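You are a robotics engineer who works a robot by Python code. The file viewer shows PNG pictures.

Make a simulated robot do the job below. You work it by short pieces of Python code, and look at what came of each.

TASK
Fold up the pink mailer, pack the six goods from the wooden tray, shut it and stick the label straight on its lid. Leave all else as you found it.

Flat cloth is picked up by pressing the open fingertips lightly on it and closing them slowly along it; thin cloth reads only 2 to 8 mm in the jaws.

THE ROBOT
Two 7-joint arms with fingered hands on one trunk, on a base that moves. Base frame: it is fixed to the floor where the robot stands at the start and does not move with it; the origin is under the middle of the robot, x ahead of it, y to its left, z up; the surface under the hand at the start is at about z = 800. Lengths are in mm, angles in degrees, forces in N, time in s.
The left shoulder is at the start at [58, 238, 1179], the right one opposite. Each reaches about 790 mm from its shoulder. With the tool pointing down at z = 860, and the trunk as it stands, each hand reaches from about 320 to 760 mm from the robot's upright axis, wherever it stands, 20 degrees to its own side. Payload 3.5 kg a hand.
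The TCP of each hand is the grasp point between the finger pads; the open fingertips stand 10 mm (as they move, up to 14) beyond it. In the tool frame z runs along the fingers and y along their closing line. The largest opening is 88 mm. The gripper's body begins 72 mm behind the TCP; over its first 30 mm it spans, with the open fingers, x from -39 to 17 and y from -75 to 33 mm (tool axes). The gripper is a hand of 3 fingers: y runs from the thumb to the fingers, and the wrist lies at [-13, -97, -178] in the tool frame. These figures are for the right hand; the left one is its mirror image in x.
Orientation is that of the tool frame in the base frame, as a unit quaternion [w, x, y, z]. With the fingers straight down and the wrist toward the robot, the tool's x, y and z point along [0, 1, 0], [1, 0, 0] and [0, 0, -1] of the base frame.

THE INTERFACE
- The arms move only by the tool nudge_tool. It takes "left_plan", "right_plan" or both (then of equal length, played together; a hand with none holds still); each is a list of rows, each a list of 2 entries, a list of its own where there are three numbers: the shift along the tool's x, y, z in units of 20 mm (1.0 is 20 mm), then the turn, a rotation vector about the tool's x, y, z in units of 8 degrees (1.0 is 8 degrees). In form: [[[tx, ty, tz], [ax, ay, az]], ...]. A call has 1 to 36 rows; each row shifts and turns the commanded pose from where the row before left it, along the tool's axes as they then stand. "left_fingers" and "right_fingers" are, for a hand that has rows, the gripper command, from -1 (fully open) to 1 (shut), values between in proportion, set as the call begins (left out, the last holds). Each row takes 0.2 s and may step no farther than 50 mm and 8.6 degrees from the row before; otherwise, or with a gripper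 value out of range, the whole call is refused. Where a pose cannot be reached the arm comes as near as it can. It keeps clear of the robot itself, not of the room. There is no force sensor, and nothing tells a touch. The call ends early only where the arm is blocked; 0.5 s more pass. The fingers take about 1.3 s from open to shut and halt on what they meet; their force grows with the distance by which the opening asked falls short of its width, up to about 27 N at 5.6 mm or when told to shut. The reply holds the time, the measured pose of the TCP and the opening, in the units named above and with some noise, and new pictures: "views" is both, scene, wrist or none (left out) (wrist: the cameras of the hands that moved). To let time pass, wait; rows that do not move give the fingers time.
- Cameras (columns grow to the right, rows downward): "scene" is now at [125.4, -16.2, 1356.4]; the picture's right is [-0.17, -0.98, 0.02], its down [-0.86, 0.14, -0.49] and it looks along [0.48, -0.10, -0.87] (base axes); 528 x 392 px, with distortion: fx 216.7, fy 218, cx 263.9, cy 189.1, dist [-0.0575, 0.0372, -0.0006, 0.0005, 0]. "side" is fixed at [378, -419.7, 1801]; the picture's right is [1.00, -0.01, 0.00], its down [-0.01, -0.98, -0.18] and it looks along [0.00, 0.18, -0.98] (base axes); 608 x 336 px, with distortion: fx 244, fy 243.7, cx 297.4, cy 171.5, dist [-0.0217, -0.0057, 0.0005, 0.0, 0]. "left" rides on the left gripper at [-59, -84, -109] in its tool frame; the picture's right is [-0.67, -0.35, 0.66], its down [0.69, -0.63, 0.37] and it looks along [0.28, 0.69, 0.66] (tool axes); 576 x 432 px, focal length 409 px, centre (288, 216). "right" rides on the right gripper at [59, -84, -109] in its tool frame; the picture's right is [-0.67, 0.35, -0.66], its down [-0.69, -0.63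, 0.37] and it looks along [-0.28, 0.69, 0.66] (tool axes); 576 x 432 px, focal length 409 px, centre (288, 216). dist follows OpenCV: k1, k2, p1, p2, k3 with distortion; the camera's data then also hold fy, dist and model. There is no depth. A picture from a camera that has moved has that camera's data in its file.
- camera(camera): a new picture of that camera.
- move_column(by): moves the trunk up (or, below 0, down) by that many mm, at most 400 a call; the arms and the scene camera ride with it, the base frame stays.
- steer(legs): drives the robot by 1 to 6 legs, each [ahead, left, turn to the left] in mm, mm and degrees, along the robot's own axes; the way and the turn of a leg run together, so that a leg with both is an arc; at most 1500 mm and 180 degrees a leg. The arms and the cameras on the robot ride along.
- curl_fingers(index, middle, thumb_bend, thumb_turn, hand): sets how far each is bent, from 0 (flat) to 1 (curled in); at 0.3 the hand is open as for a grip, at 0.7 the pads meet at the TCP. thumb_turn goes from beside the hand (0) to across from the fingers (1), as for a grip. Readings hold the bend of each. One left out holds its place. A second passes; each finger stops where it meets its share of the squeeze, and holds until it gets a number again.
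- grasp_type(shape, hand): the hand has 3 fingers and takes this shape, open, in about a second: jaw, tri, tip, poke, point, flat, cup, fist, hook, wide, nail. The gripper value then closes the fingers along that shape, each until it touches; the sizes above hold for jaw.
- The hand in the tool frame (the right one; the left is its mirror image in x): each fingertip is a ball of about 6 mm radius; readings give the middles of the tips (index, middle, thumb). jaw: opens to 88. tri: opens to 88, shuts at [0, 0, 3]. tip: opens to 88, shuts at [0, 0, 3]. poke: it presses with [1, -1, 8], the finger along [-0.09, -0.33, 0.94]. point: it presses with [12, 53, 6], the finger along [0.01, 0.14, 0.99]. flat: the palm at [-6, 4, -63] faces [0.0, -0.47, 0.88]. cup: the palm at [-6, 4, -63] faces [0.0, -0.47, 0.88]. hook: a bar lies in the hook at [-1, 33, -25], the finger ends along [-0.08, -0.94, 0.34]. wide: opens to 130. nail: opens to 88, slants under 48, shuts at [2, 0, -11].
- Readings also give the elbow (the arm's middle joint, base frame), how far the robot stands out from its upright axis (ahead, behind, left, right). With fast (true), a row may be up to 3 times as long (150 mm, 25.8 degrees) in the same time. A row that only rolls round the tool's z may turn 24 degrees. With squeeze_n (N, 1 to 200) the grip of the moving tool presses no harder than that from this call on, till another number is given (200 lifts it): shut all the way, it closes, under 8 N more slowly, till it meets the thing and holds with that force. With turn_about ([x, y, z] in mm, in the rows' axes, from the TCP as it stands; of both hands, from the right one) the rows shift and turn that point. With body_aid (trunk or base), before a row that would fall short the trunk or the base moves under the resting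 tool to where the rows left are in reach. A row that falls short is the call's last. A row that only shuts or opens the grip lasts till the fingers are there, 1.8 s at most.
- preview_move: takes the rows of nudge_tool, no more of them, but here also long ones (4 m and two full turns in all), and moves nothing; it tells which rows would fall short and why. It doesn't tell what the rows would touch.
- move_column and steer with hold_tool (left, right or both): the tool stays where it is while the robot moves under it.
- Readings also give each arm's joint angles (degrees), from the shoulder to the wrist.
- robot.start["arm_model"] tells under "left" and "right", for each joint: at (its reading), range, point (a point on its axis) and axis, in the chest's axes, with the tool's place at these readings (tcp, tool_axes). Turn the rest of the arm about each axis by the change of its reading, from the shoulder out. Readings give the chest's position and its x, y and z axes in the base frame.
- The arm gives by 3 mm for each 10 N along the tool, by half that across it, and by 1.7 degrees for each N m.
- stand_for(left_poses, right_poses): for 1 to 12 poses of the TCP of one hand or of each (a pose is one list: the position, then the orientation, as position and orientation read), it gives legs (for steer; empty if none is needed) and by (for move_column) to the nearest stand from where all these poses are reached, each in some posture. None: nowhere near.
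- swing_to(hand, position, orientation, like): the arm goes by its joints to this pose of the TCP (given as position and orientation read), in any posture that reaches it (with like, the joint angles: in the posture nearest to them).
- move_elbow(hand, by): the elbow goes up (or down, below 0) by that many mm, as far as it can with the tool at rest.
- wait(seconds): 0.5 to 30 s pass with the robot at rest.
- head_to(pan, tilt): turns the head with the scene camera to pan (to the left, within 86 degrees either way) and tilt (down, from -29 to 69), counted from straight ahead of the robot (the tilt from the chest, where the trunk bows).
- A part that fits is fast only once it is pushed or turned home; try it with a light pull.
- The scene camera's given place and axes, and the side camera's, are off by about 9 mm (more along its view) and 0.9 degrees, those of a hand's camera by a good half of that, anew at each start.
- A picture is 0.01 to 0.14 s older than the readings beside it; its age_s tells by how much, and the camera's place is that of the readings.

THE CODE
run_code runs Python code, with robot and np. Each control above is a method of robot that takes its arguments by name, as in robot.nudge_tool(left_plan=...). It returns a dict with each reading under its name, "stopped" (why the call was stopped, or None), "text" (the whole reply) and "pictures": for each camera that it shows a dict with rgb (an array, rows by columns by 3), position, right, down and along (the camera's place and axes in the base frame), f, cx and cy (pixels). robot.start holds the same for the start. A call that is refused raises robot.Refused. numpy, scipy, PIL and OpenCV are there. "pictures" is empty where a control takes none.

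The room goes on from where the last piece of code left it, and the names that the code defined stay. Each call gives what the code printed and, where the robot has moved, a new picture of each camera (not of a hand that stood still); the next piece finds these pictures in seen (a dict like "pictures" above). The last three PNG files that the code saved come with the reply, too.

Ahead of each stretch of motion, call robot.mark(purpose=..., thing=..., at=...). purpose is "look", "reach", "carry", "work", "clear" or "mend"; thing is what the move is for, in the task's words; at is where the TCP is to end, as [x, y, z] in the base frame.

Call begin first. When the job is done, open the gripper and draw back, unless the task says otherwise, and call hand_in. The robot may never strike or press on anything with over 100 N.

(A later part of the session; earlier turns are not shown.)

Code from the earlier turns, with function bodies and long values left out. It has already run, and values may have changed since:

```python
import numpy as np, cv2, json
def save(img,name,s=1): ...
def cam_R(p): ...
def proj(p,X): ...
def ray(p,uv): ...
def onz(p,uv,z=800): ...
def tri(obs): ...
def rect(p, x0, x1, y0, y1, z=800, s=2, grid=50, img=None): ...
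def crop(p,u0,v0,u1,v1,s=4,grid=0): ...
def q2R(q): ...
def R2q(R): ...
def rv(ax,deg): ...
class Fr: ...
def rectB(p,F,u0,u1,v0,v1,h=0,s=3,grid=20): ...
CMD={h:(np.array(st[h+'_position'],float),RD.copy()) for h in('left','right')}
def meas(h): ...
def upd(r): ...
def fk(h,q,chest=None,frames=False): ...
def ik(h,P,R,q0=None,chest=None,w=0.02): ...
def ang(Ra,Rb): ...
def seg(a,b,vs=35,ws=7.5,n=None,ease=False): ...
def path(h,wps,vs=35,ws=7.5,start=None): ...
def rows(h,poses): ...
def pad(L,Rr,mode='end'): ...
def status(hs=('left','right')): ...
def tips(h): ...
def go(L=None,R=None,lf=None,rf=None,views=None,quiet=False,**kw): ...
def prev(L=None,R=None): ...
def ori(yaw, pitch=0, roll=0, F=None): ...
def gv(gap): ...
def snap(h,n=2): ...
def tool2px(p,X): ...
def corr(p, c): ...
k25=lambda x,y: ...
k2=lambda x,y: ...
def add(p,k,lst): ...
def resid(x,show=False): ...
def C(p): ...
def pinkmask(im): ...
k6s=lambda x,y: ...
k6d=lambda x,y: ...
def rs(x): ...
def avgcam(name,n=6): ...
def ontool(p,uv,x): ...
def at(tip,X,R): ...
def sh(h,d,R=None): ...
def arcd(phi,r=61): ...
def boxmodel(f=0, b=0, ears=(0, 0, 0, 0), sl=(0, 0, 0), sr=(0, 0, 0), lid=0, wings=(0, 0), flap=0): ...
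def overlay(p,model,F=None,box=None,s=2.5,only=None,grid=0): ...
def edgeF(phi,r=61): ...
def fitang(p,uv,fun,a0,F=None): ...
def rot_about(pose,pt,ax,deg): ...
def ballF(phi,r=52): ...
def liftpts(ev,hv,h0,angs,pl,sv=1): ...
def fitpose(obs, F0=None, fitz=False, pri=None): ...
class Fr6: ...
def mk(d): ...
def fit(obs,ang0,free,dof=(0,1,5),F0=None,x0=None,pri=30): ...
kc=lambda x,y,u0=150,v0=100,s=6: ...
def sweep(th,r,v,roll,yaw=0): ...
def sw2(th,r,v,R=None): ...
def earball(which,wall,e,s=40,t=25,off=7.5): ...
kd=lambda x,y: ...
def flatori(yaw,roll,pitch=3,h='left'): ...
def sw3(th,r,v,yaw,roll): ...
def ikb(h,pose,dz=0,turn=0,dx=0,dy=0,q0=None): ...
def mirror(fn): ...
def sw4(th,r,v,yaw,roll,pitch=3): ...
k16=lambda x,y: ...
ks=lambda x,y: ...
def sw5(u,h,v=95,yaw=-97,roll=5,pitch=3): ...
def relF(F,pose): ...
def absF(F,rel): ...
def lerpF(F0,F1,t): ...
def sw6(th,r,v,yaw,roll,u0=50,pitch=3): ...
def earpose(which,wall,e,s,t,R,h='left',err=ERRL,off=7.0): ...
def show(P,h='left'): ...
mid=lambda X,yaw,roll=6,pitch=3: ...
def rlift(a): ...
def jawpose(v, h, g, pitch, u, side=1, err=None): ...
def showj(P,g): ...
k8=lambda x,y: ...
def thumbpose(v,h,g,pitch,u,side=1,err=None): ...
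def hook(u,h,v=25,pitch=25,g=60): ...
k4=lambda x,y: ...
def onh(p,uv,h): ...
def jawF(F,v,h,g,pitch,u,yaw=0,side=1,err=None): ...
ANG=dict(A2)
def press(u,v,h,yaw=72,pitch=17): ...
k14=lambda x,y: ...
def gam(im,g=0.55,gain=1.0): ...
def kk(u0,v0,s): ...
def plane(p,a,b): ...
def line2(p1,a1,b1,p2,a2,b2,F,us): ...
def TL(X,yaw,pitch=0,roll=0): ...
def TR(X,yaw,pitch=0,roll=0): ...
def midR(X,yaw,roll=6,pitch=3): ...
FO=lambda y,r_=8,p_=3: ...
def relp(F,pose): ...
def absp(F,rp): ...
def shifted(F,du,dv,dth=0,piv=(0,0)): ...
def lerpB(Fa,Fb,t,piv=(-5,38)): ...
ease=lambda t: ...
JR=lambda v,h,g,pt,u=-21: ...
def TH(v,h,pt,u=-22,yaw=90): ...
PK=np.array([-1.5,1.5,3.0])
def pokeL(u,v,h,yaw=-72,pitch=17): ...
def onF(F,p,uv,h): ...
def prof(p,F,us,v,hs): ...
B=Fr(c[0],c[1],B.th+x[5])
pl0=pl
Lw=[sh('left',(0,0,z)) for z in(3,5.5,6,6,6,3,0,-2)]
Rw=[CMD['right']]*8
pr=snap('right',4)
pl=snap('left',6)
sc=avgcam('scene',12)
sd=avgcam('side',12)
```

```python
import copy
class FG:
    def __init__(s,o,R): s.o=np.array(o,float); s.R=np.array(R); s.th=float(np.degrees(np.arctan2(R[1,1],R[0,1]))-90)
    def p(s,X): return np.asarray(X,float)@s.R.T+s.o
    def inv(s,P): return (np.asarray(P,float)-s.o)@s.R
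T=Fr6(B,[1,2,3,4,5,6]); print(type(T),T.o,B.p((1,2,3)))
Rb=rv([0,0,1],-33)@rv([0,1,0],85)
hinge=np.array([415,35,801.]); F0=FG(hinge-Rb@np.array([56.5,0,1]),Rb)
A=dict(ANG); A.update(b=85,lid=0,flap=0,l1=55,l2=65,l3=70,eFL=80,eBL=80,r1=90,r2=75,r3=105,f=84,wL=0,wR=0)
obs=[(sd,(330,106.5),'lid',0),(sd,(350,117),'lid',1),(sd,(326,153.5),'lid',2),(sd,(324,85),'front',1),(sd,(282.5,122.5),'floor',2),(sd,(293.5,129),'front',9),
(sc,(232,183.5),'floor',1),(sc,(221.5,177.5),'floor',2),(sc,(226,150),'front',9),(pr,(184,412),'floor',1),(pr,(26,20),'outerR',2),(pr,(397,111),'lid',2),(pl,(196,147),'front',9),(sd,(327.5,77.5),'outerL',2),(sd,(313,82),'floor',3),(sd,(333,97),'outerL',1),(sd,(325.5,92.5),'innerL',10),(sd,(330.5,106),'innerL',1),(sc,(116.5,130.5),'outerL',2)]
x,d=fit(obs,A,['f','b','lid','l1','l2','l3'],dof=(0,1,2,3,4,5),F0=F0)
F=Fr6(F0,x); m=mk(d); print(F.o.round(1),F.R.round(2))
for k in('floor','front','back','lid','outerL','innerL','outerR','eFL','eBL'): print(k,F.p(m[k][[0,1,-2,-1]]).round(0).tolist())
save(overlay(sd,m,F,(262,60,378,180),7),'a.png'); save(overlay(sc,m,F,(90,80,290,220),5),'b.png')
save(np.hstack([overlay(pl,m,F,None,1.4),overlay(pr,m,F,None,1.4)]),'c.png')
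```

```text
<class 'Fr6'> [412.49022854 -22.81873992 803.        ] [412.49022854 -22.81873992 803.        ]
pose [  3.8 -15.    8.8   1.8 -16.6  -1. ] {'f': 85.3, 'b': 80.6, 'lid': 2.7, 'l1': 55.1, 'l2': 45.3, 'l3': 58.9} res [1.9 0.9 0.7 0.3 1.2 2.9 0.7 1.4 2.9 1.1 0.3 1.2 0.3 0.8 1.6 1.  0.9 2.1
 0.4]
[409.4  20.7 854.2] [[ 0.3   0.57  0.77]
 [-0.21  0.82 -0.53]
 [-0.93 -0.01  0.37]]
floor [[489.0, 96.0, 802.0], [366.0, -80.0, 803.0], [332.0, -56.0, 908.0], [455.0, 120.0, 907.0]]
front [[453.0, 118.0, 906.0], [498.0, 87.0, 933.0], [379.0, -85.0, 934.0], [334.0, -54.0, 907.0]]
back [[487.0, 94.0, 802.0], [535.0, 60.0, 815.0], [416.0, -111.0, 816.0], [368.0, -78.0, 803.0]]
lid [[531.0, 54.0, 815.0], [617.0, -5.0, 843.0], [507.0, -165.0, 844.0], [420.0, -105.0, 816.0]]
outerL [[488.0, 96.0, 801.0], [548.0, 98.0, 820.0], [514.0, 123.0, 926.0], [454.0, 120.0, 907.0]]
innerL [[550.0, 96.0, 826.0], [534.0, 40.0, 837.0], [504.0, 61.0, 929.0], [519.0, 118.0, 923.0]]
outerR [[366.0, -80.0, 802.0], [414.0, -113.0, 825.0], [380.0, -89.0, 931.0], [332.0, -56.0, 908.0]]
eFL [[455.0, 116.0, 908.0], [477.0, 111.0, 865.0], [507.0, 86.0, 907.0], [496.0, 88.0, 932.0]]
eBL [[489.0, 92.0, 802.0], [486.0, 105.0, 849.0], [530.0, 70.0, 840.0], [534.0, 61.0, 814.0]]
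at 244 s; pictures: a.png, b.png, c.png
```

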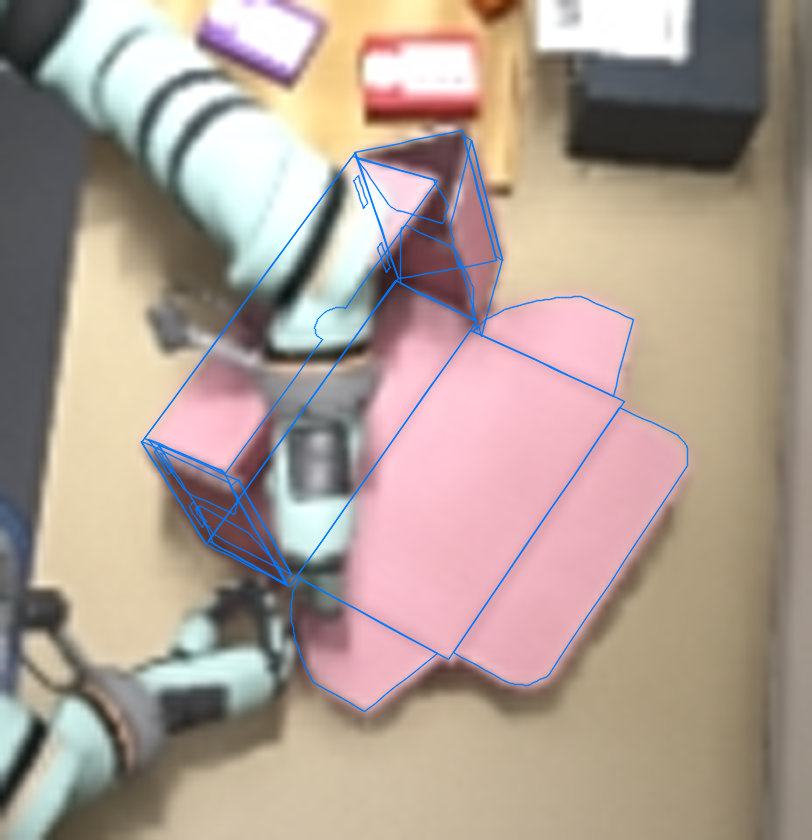

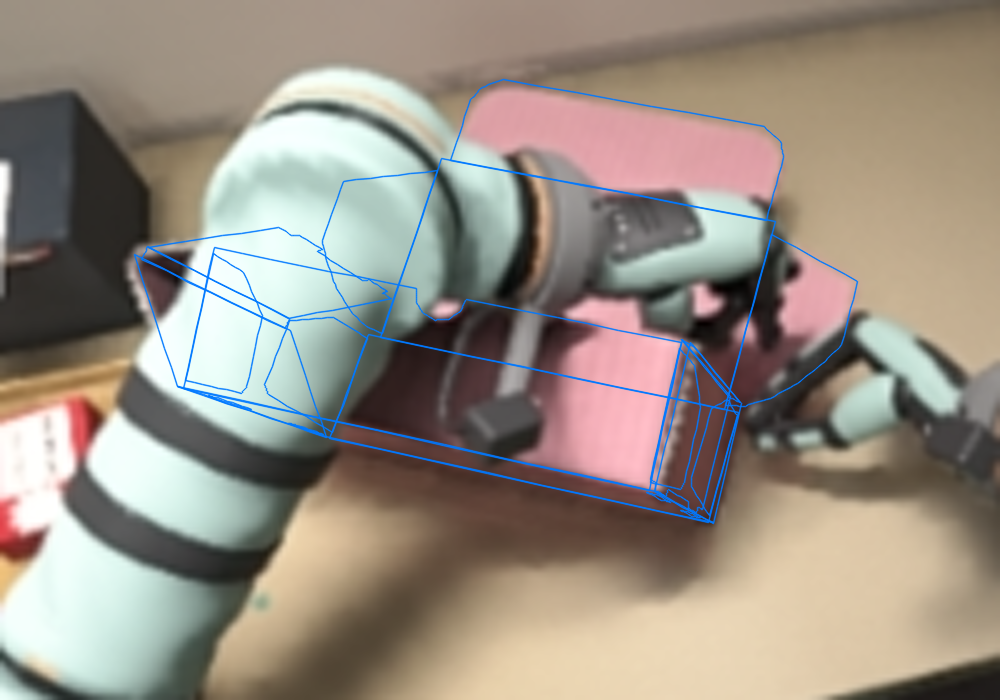

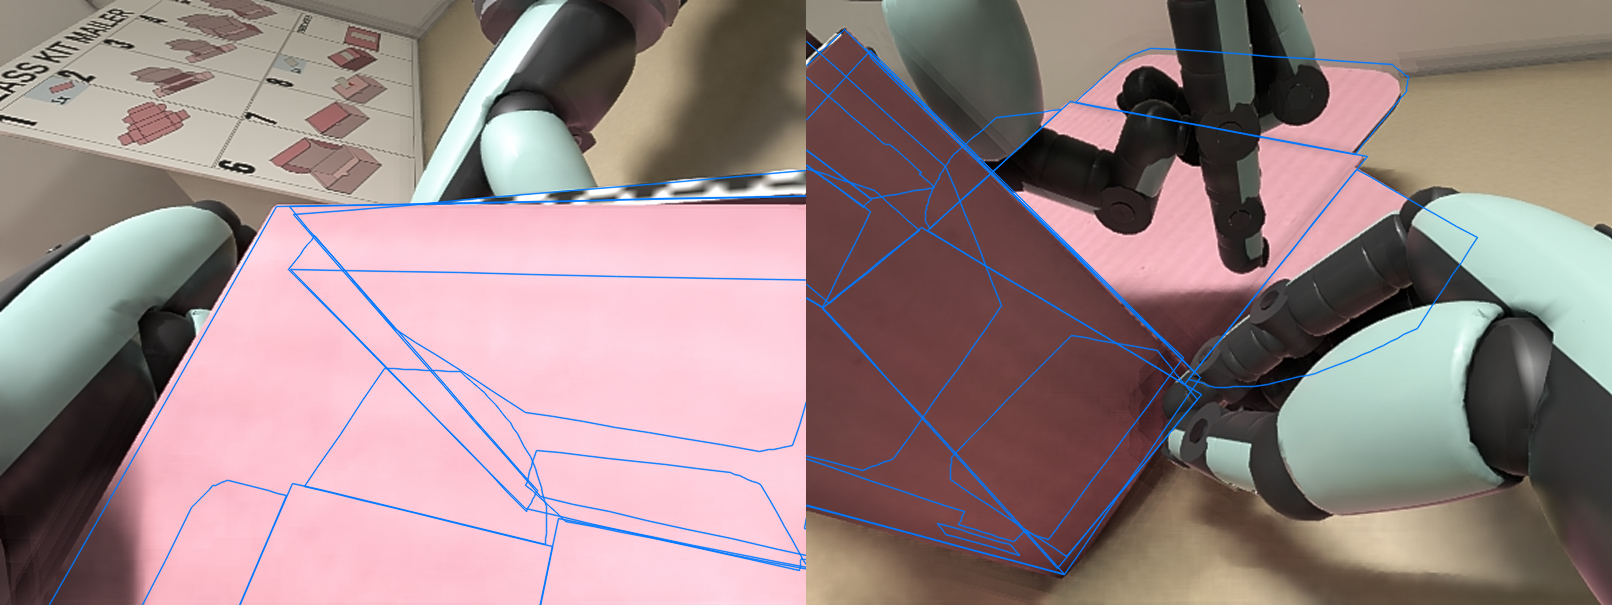

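```python
ANG.update(d); FT=F
h0=F.p((56.5,0,1)); hx=F.R[:,2]; G=Fr(h0[0],h0[1],float(np.degrees(np.arctan2(hx[1],hx[0])))); print(G.o,G.th)
B=G; status()
pL,RL=meas('left'); pR,RR=meas('right')
print('Lcam',G.inv(pL+RL@np.array([-59,-84,-109])).round(0),'L thumb base',G.inv(pL+RL@np.array([0,-55,-65])).round(0),'front top',G.inv(F.p(m['front'][[1,9]])).round(0).tolist(),'front bot',G.inv(F.p(m['front'][[0,10]])).round(0).tolist())
ERRR=np.zeros(3)
for yw in(0,10,18):
  for roll in(70,80):
    p=TR((32,-98,70),yw,0,roll); q,e,a=ik('right',p[0],p[1],None); print('side',yw,roll,q.round(0),round(e,1),(p[0]+p[1]@np.array([-13,-97,-178])).round(0))
for roll in(-55,-40,-25,0,25,45):
    for pt in(0,15):
        p=(G.p((50,-104,45)),ori(90,pt,roll)); q,e,a=ik('right',p[0],p[1],None); print('wall',roll,pt,(G.R.T@p[1][:,2]).round(2),q.round(0),round(e,1))
```

```text
[427.15298918   8.0389206  800.        ] -34.60524888746112
left B [  76.1 -114.8   62.5] err [-0.2  2.8  0.1] aerr [-0.   0.3  0.4] gap 0.0 bend [0.71, 0.93, 1.0, 1.0] q [42.2, 17.0, -27.1, 102.6, 78.5, -82.1, 1.1] elb [272.6, 229.7, 889.4]
   tips(B) [[74.7, -116.4, 60.5], [73.2, -98.6, 98.7], [63.6, -108.2, 95.2]] tool [[-2.1, -0.4, 2.0], [8.3, -3.1, -38.8], [-5.2, -3.2, -35.1]]
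right B [  42.8 -125.7   31.4] err [-1.   2.5  0.4] aerr [-0.3 -0.1  0. ] gap 0.1 bend [0.7, 0.71, 0.7, 1.0] q [11.0, 13.6, -16.5, 119.2, 54.4, -65.4, 63.0] elb [-3.1, -308.9, 826.7]
   tips(B) [[44.3, -119.5, 34.7], [46.1, -127.7, 22.3], [39.6, -125.5, 30.4]] tool [[5.6, 3.7, 2.4], [-9.3, 2.3, 2.6], [0.0, -2.9, 1.7]]
Lcam [-42. -69. 143.] L thumb base [ 29. -61. 109.] front top [[13.0, 105.0, 133.0], [13.0, -104.0, 134.0]] front bot [[-41.0, 105.0, 106.0], [-42.0, -104.0, 107.0]]
side 0 70 [ -3. -10. -19. 124.  26. -52.  66.] 0.0 [ 220. -177.  919.]
side 0 80 [ -5.  -9. -18. 120.  35. -38.  57.] 0.0 [ 217. -182.  888.]
side 10 70 [  4.  -0. -17. 122.  41. -55.  65.] 0.0 [ 238. -207.  919.]
side 10 80 [  2.   1. -17. 118.  50. -42.  56.] 0.0 [ 236. -212.  888.]
side 18 70 [  9.   7. -16. 119.  54. -56.  63.] 0.0 [ 256. -228.  919.]
side 18 80 [  7.   7. -16. 115.  64. -45.  52.] 0.0 [ 254. -233.  888.]
wall -55 0 [ 0.82 -0.   -0.57] [ 39.  25. -58. 122.  13. -90.  18.] 0.0
wall -55 15 [ 0.79  0.26 -0.55] [ 34.  34. -55. 124.   7. -62.   8.] 0.0
wall -40 0 [ 0.64 -0.   -0.77] [ 40.  25. -49. 122.  34. -93.  19.] 0.0
wall -40 15 [ 0.62  0.26 -0.74] [ 35.  34. -48. 124.  28. -65.   7.] 0.0
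wall -25 0 [ 0.42 -0.   -0.91] [ 42.  26. -42. 119.  53. -95.  20.] 0.0
wall -25 15 [ 0.41  0.26 -0.88] [ 36.  33. -41. 121.  48. -68.   6.] 0.0
wall 0 0 [ 0.  0. -1.] [ 45.  25. -32. 107.  81. -97.  20.] 0.0
wall 0 15 [ 0.    0.26 -0.97] [ 36.  26. -27. 111.  77. -79.   4.] 0.0
wall 25 0 [-0.42  0.   -0.91] [  47.   20.  -23.   90.  104. -106.   20.] 0.0
wall 25 15 [-0.41  0.26 -0.88] [ 37.  19. -17.  96.  99. -93.  10.] 0.0
wall 45 0 [-0.71  0.   -0.71] [  49.   15.  -17.   73.  120. -115.   23.] 0.0
wall 45 15 [-0.68  0.26 -0.68] [  39.   15.  -12.   83.  113. -102.   16.] 0.0
at 244 s; pictures: none, as the robot has not moved
```

```python
import linecache
ps=avgcam('scene',6); pd=avgcam('side',6); pl=snap('left',3); pr=snap('right',3)
status()
save(np.hstack([crop(ps,120,60,420,330,3)]),'a.png')
save(crop(pd,200,0,420,170,4),'b.png')
save(np.hstack([gam(pl['rgb'],0.8),gam(pr['rgb'],0.8)]),'c.png')
```

```text
left B [  76.1 -114.8   62.5] err [-0.2  2.8  0.1] aerr [-0.   0.3  0.4] gap 0.0 bend [0.71, 0.93, 1.0, 1.0] q [42.2, 17.0, -27.1, 102.6, 78.5, -82.1, 1.1] elb [272.6, 229.7, 889.4]
   tips(B) [[74.7, -116.4, 60.5], [73.2, -98.6, 98.7], [63.6, -108.2, 95.2]] tool [[-2.1, -0.4, 2.0], [8.3, -3.1, -38.8], [-5.2, -3.2, -35.1]]
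right B [  42.8 -125.7   31.4] err [-1.   2.5  0.4] aerr [-0.3 -0.1  0. ] gap 0.1 bend [0.7, 0.71, 0.7, 1.0] q [11.0, 13.6, -16.5, 119.2, 54.4, -65.4, 63.0] elb [-3.1, -308.9, 826.7]
   tips(B) [[44.3, -119.5, 34.7], [46.1, -127.7, 22.3], [39.6, -125.5, 30.4]] tool [[5.6, 3.7, 2.4], [-9.3, 2.3, 2.6], [0.0, -2.9, 1.7]]
at 244 s; pictures: a.png, b.png, c.png
```

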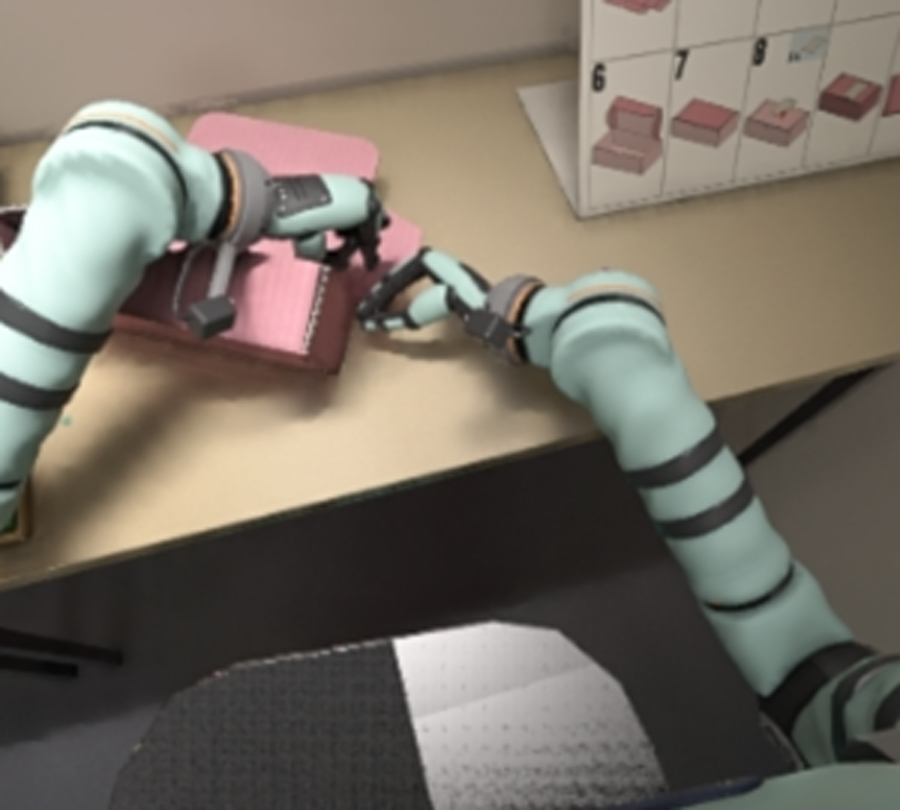

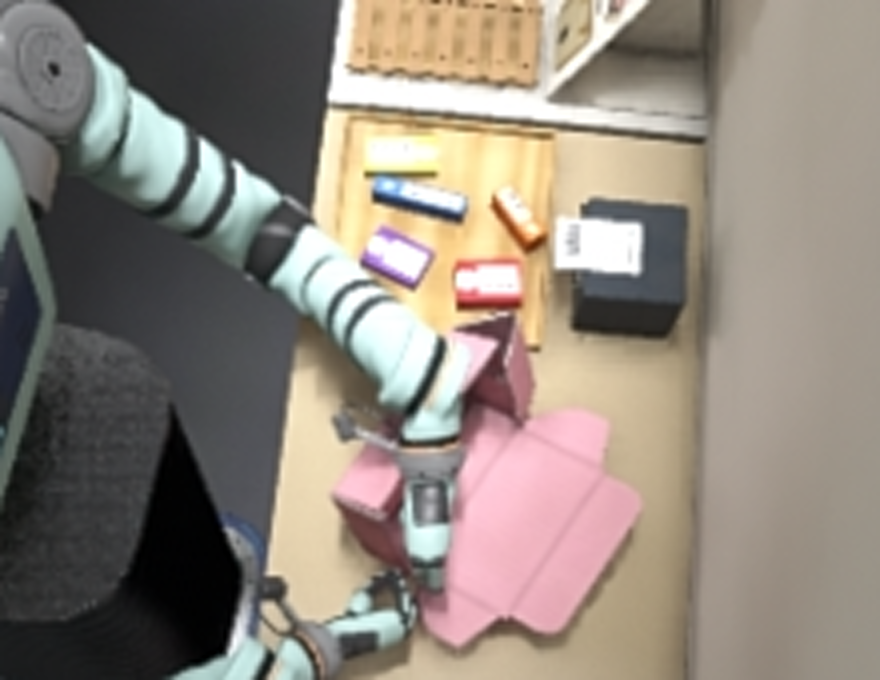

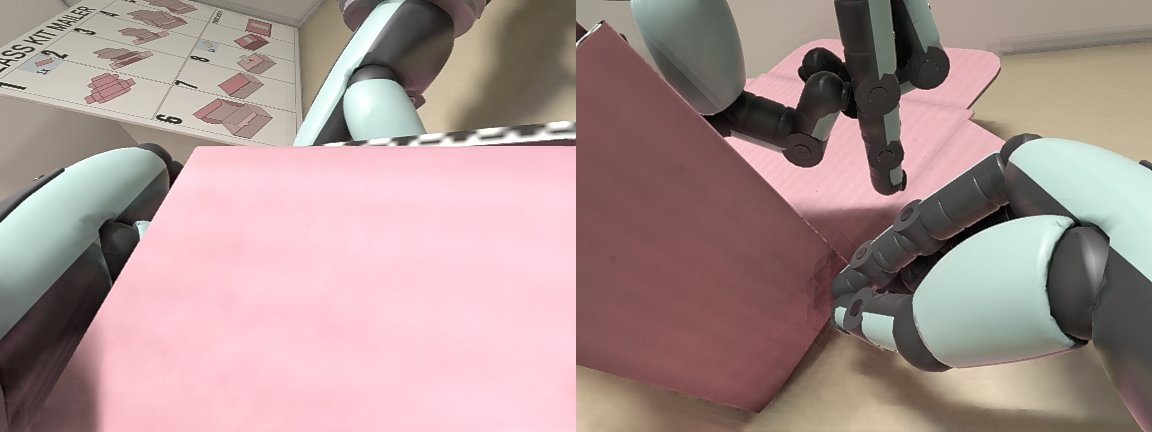

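```python
gvw=lambda gap: float(np.clip(1-2*gap/130,-1,1))
RL=CMD['left'][1]
Lp=path('left',[(B.p((92,-116,80)),RL,12),(B.p((106,-116,112)),RL,14),(B.p((104,-108,150)),RL,22),(B.p((75,-85,172)),RL,25),(B.p((40,-62,168)),RL,22)])
Rp=path('right',[(B.p((42,-150,36)),CMD['right'][1],12),TR((36,-165,62),12,0,74)+(12,)])
print(len(Lp),len(Rp))
r=prev(Lp,Rp)
```

```text
11 5
every row is in reach
left fingertips at the last pose, as now bent (base frame): [[423.0, -64.0, 967.0], [432.0, -48.0, 1006.0], [419.0, -51.0, 1003.0]]
right fingertips at the last pose, as now bent (base frame): [[369.0, -143.0, 866.0], [366.0, -146.0, 853.0], [362.0, -143.0, 862.0]]
at 244 s; pictures: scene, side
```

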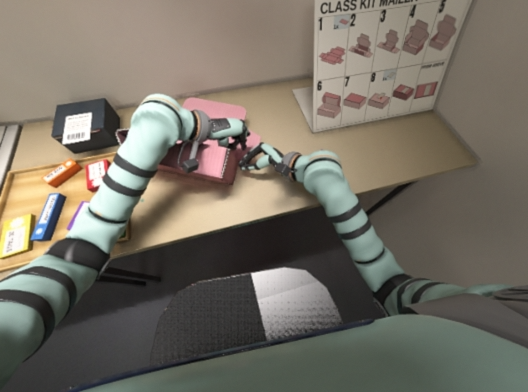

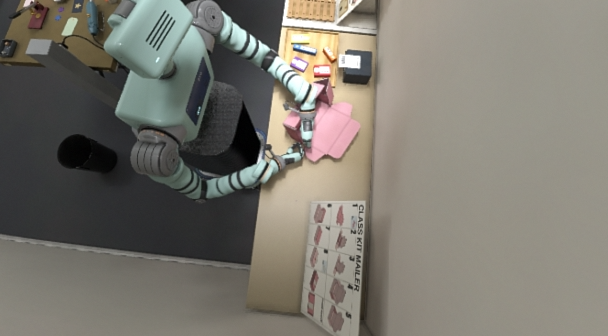

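```python
robot.mark(purpose="mend",thing="pink mailer (tipped on its back)",at=[float(x) for x in Lp[-1][0]])
r=go(Lp,Rp)
ps=avgcam('scene',6); pd=avgcam('side',6); pl=snap('left',3); pr=snap('right',3)
save(np.hstack([crop(ps,120,60,340,250,4)]),'a.png')
save(crop(pd,260,40,390,180,6),'b.png')
save(np.hstack([gam(pl['rgb'],0.8),gam(pr['rgb'],0.7)]),'c.png')
```

```text
t 246.8
left B [ 38.5 -60.  169.8] err [-1.5  2.   1.8] aerr [-0.2  0.2  0.3] gap 0.0 bend [0.71, 0.93, 1.0, 1.0] q [48.9, 30.2, -19.4, 115.2, 96.7, -93.5, 16.4] elb [312.2, 282.6, 935.7]
   tips(B) [[37.1, -61.5, 167.8], [35.5, -43.6, 206.0], [26.0, -53.2, 202.4]] tool [[-2.1, -0.4, 2.0], [8.3, -3.1, -38.8], [-5.2, -3.2, -35.1]]
right B [  35.3 -159.2   60.8] err [-0.7  5.8 -1.2] aerr [-0.3 -0.1  0.1] gap 0.1 bend [0.72, 0.72, 0.72, 1.0] q [-1.3, 12.8, -12.9, 124.8, 57.8, -46.7, 58.6] elb [-67.2, -299.3, 824.5]
   tips(B) [[35.4, -155.7, 65.0], [35.2, -159.7, 50.3], [38.1, -159.1, 59.4]] tool [[5.0, 0.8, 2.1], [-10.2, -0.2, 2.5], [-1.5, 2.7, 0.0]]
at 247 s; pictures: scene, right, left, side, a.png, b.png, c.png
```

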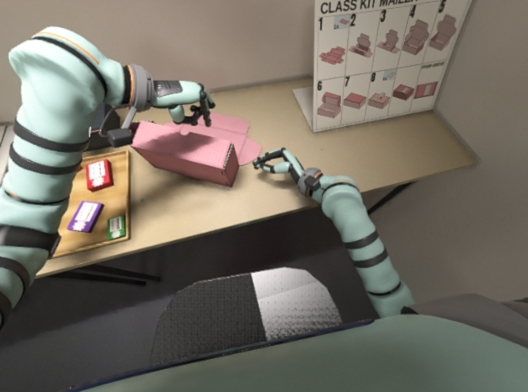

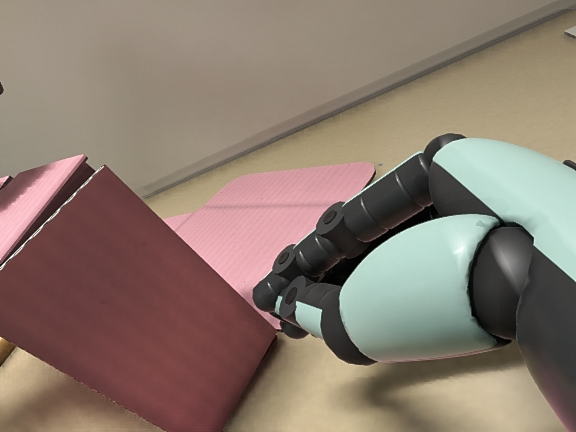

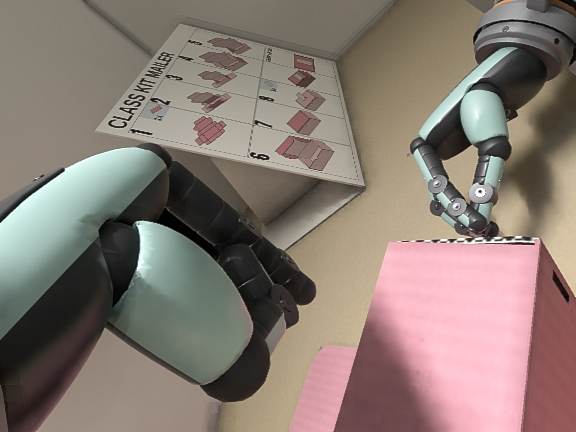

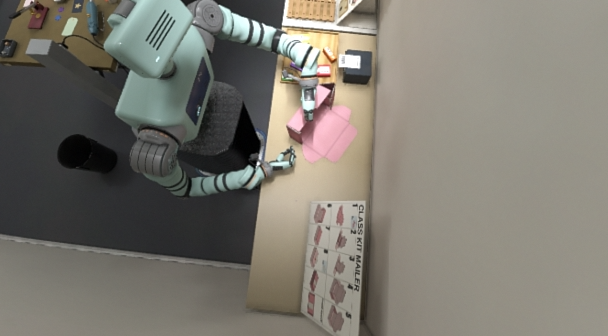

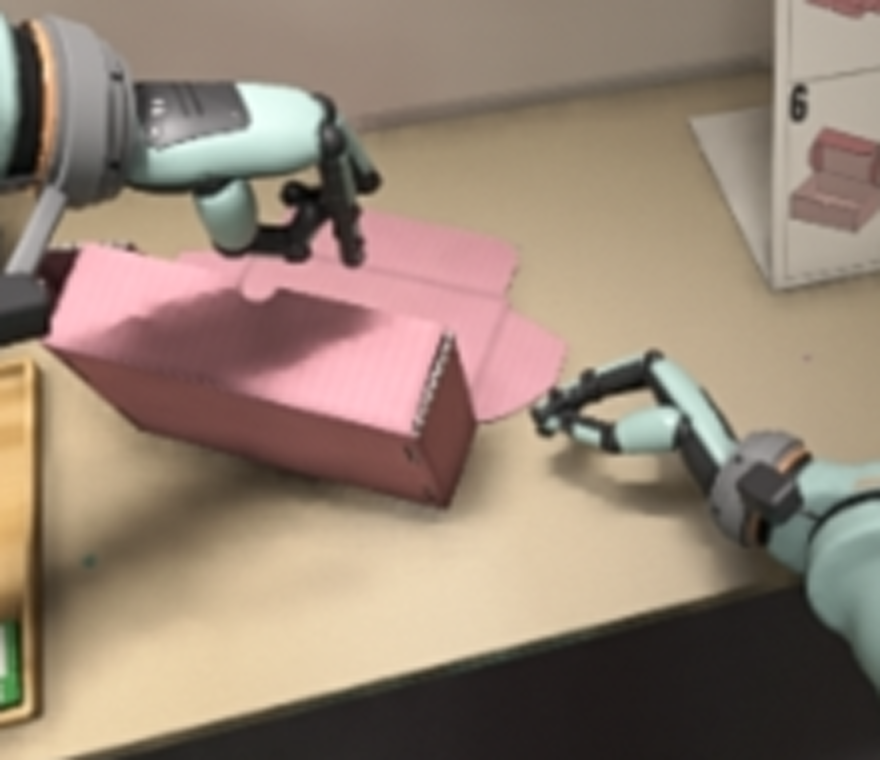

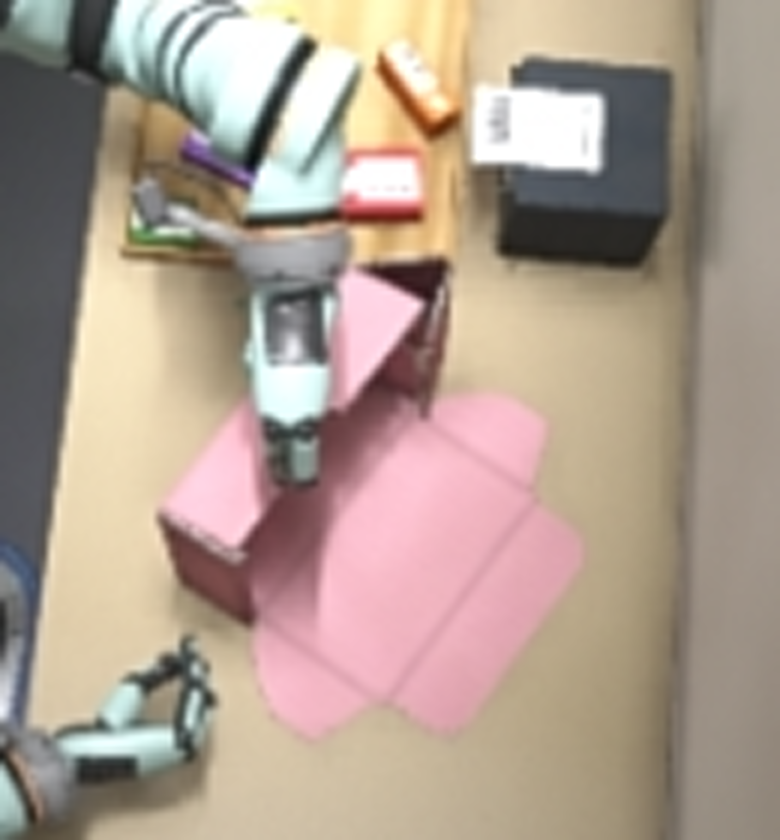

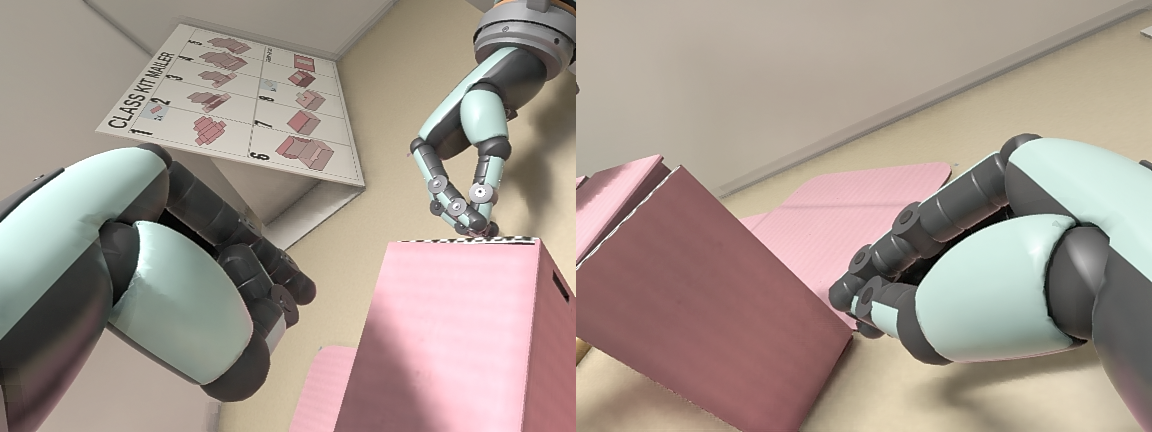

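```python
k=kk(120,60,4); k2=kk(260,40,6)
m=mk(ANG); print({n:m[n].round(0).tolist() for n in('outerR','floor')}); print(len(m['front']))
obs=[(ps,k(443,324),'front',9),(ps,k(87,246),'front',1),(ps,k(47,343),'floor',3),(ps,k(416,436),'floor',2),(ps,k(447,505),'floor',1),(ps,k(140,428),'floor',0),(ps,k(475,420),'outerR',1),
(pr,(104,166),'outerR',2),(pr,(277,338),'outerR',1),(pr,(86,155),'front',9),(pl,(388,242),'front',9),(pl,(540,239),'floor',2),
(pd,k2(422,303),'front',1),(pd,k2(162,515),'floor',2),(pd,k2(533,492),'lid',1),(pd,k2(385,708),'lid',2),(pd,k2(420,418),'lid',0),(pd,k2(255,605),'lid',3)]
x,d=fit(obs,ANG,['f','b','lid'],dof=range(6),F0=FT)
FT2=Fr6(FT,x); ANG.update(d); m=mk(ANG)
for n,i in(('floor',0),('floor',1),('floor',2),('floor',3),('front',1),('front',9),('outerR',1),('outerR',2),('lid',0),('lid',3),('lid',1),('lid',2)): print(n,i,G.inv(FT2.p(m[n][i])).round(1))
save(overlay(ps,m,FT2,(120,60,340,250),4),'a.png'); save(np.hstack([overlay(pl,m,FT2,None,1.4,only=['front','floor','slot','outerR']),overlay(pr,m,FT2,None,1.4,only=['front','floor','outerR','eFR','eBR','stripR'])]),'b.png')
save(crop(gam(pl['rgb'],0.45),500,220,576,330,9),'c.png')
```

```text
{'outerR': [[57.0, -107.0, 1.0], [57.0, -107.0, 64.0], [-57.0, -107.0, 64.0], [-57.0, -107.0, 1.0]], 'floor': [[56.0, 107.0, 1.0], [56.0, -107.0, 1.0], [-56.0, -107.0, 1.0], [-56.0, 107.0, 1.0]]}
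11
pose [ 1.2 -0.   9.5  1.9 13.3 -0.6] {'f': 82.9, 'b': 85.2, 'lid': -2.2} res [0.5 1.  2.3 1.2 1.  1.  0.8 1.3 3.7 1.5 0.5 0.9 0.3 2.1 0.9 1.2 2.3 2.8]
floor 0 [  1.1 106.6  -0.3]
floor 1 [  -7.1 -107.9    2. ]
floor 2 [ -23.5 -106.   113.8]
floor 3 [-15.2 108.4 111.5]
front 1 [ 43.2 103.5 127.4]
front 9 [  35.1 -105.3  129.6]
outerR 1 [  54.6 -109.9   10.6]
outerR 2 [  38.2 -108.   123.3]
lid 0 [60.8 94.   3.8]
lid 3 [ 53.3 -99.8   5.8]
lid 1 [169.2  89.8   6.1]
lid 2 [ 161.7 -104.     8.2]
at 247 s; pictures: a.png, b.png, c.png
```

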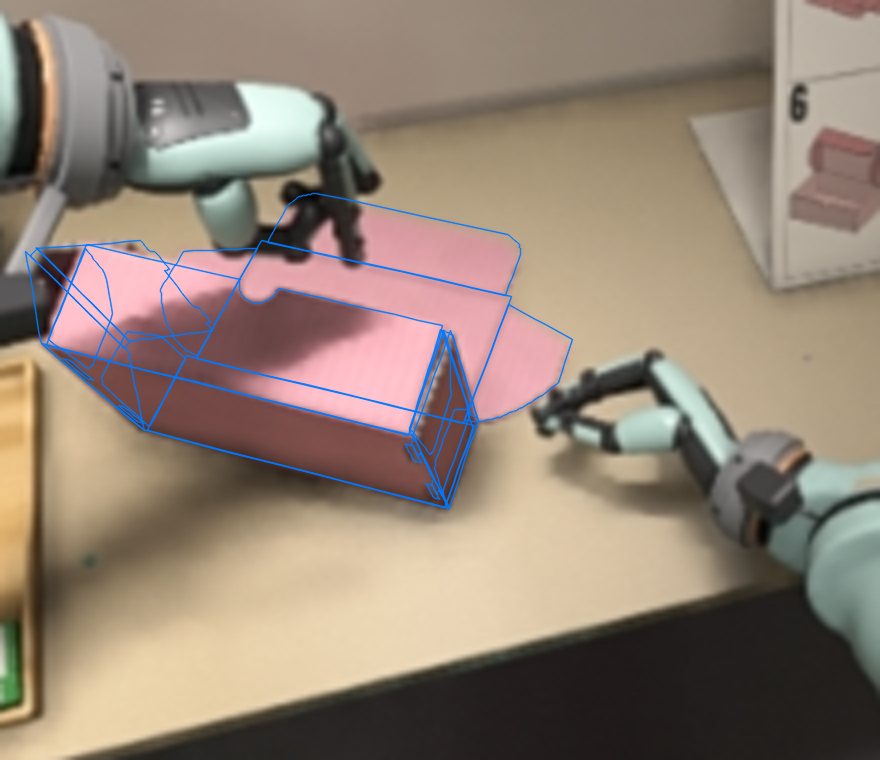

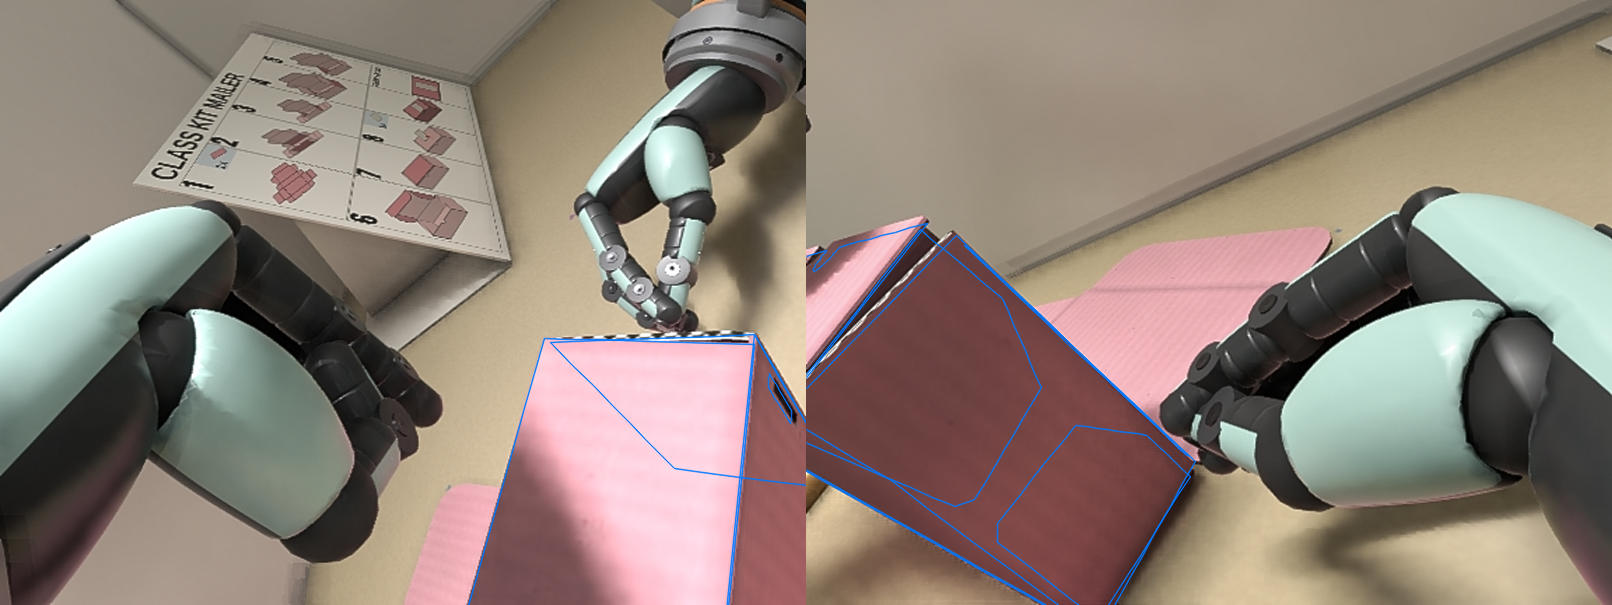

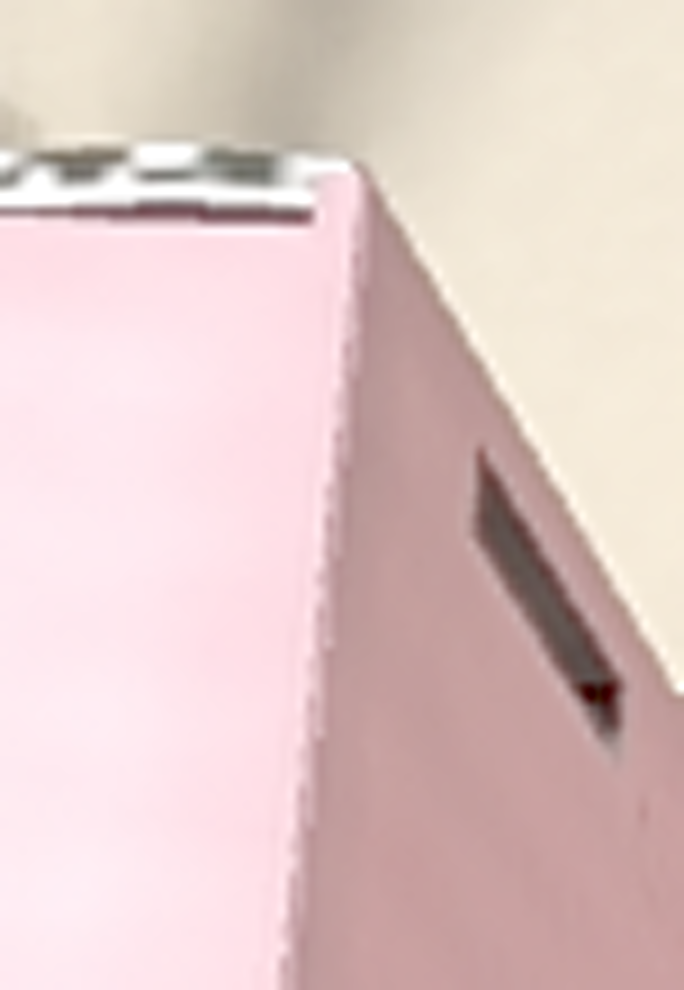

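```python
a=G.inv(FT2.p(m['floor'][0])); b_=G.inv(FT2.p(m['floor'][1])); c=G.p((a+b_)/2); th=G.th-np.degrees(np.arctan2(a[0]-b_[0],a[1]-b_[1]))
G2=Fr(c[0],c[1],th); B=G2; print(c,th,PK)
for n,i in(('floor',2),('front',9),('outerR',1),('outerR',2)): print(n,i,B.inv(FT2.p(m[n][i])).round(1))
status()
ERRL=np.array([-1,1.5,1.8]); ERRR=np.array([-0.5,2.5,0.])
PL=lambda x,v,h: at(PK,np.array([x,v,h])-ERRL,RL)
Lp=path('left',[PL(31,-52,140)+(14,),PL(29,-50,128)+(6,),PL(33,-50,121)+(3.5,),PL(41,-50,116)+(3.5,),PL(48,-50,112.5)+(3.5,)])
Rp=path('right',[TR((34,-140,62),5,0,78)+(4,)])
print(len(Lp),len(Rp))
r=prev(Lp,Rp+path('right',[TR((32,-100,62),5,0,78)+(10,)],start=Rp[-1]))
for P in (Rp[-1],TR((32,-100,62),5,0,78)): 
    q,e,e2=ik('right',*P); print(q.round(0),e,e2,fk('right',q,frames=True)[2].round(0).tolist())
```

```text
[424.31271077   9.21699459 800.85621874] -36.81797452080372 [-1.5  1.5  3. ]
floor 2 [ -16.4 -106.1  113.8]
front 9 [  42.1 -103.1  129.6]
outerR 1 [  61.8 -106.9   10.6]
outerR 2 [  45.3 -105.7  123.3]
left B [ 43.8 -57.7 169.8] err [-1.6  2.   1.8] aerr [-0.2  0.2  0.3] gap 0.0 bend [0.71, 0.93, 1.0, 1.0] q [48.9, 30.2, -19.4, 115.2, 96.7, -93.5, 16.4] elb [312.2, 282.6, 935.7]
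   tips(B) [[42.4, -59.3, 167.8], [40.2, -41.4, 206.0], [31.0, -51.4, 202.4]] tool [[-2.1, -0.4, 2.0], [8.3, -3.1, -38.8], [-5.2, -3.2, -35.1]]
right B [  44.4 -157.    60.8] err [-0.9  5.7 -1.2] aerr [-0.3 -0.1  0.1] gap 0.1 bend [0.72, 0.72, 0.72, 1.0] q [-1.3, 12.8, -12.9, 124.8, 57.8, -46.7, 58.6] elb [-67.2, -299.3, 824.5]
   tips(B) [[44.4, -153.5, 65.0], [44.4, -157.5, 50.3], [47.2, -156.7, 59.4]] tool [[5.0, 0.8, 2.1], [-10.2, -0.2, 2.5], [-1.5, 2.7, 0.0]]
15 6
every row is in reach
left fingertips at the last pose, as now bent (base frame): [[432.0, -58.0, 912.0], [441.0, -41.0, 951.0], [428.0, -44.0, 948.0]]
right fingertips at the last pose, as now bent (base frame): [[391.0, -87.0, 866.0], [390.0, -90.0, 852.0], [392.0, -92.0, 860.0]]
[ -7.   0. -15. 125.  45. -41.  56.] 0.0019734298567580556 0.0012457633575075173 [[-16.0, -175.0, 1120.0], [-32.0, -240.0, 1120.0], [-58.0, -235.0, 1034.0], [-89.0, -223.0, 824.0], [7.0, -222.0, 825.0], [191.0, -225.0, 887.0], [242.0, -205.0, 877.0]]
[ -5.  -6. -17. 120.  39. -41.  56.] 0.0028952322354814813 0.001742027356928606 [[-16.0, -175.0, 1120.0], [-31.0, -241.0, 1120.0], [-50.0, -227.0, 1033.0], [-67.0, -192.0, 824.0], [29.0, -189.0, 825.0], [213.0, -191.0, 887.0], [264.0, -172.0, 877.0]]
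at 247 s; pictures: scene, side
```

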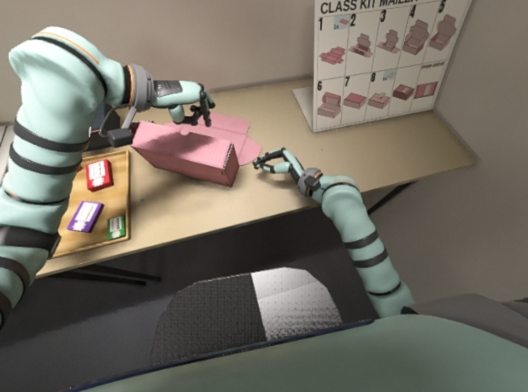

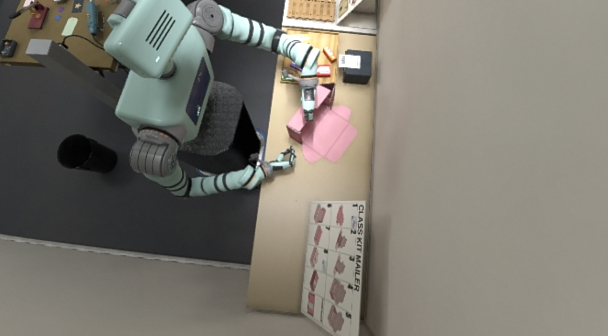

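```python
Lp=path('left',[PL(31,-50,144)+(14,),PL(29,-50,134)+(6,),PL(33,-50,127)+(3.5,),PL(41,-50,122)+(3.5,),PL(48,-50,118.5)+(3.5,)])
Rp=path('right',[TR((34,-140,62),5,0,78)+(3,)])
robot.mark(purpose="mend",thing="pink mailer front wall (square it)",at=[float(x) for x in Lp[-1][0]])
r=go(Lp,Rp,rf=gvw(96))
ps=avgcam('scene',6); pd=avgcam('side',6); pl=snap('left',3); pr=snap('right',3)
save(np.hstack([crop(ps,120,60,340,250,4)]),'a.png')
save(np.hstack([gam(pl['rgb'],0.8),gam(pr['rgb'],0.6)]),'c.png',1.4)
```

```text
t 249.9
left B [ 46.5 -46.1 122.5] err [-2.1  2.7  3.4] aerr [-0.3  0.1  0.3] gap 0.0 bend [0.71, 0.93, 1.0, 1.0] q [42.5, 27.7, -18.5, 111.9, 93.5, -91.2, 6.9] elb [289.7, 287.2, 907.8]
   tips(B) [[46.1, -49.2, 120.1], [42.8, -29.8, 158.6], [33.6, -39.7, 155.1]] tool [[-2.4, 1.2, 2.9], [8.3, -3.1, -38.8], [-5.2, -3.2, -35.1]]
right B [  33.7 -140.7   62.4] err [-0.8  1.8  0.4] aerr [-0.6 -0.5  0.2] gap 94.6 bend [0.29, 0.27, 0.19, 0.97] q [-5.0, 8.7, -20.3, 125.3, 33.8, -35.2, 70.5] elb [-86.6, -267.5, 824.5]
   tips(B) [[83.0, -133.4, 67.9], [87.2, -136.3, 54.0], [-20.0, -146.6, 63.0]] tool [[5.6, 49.8, 1.6], [-8.7, 53.6, 1.4], [0.8, -54.0, -1.2]]
at 250 s; pictures: scene, right, left, side, a.png, c.png
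```

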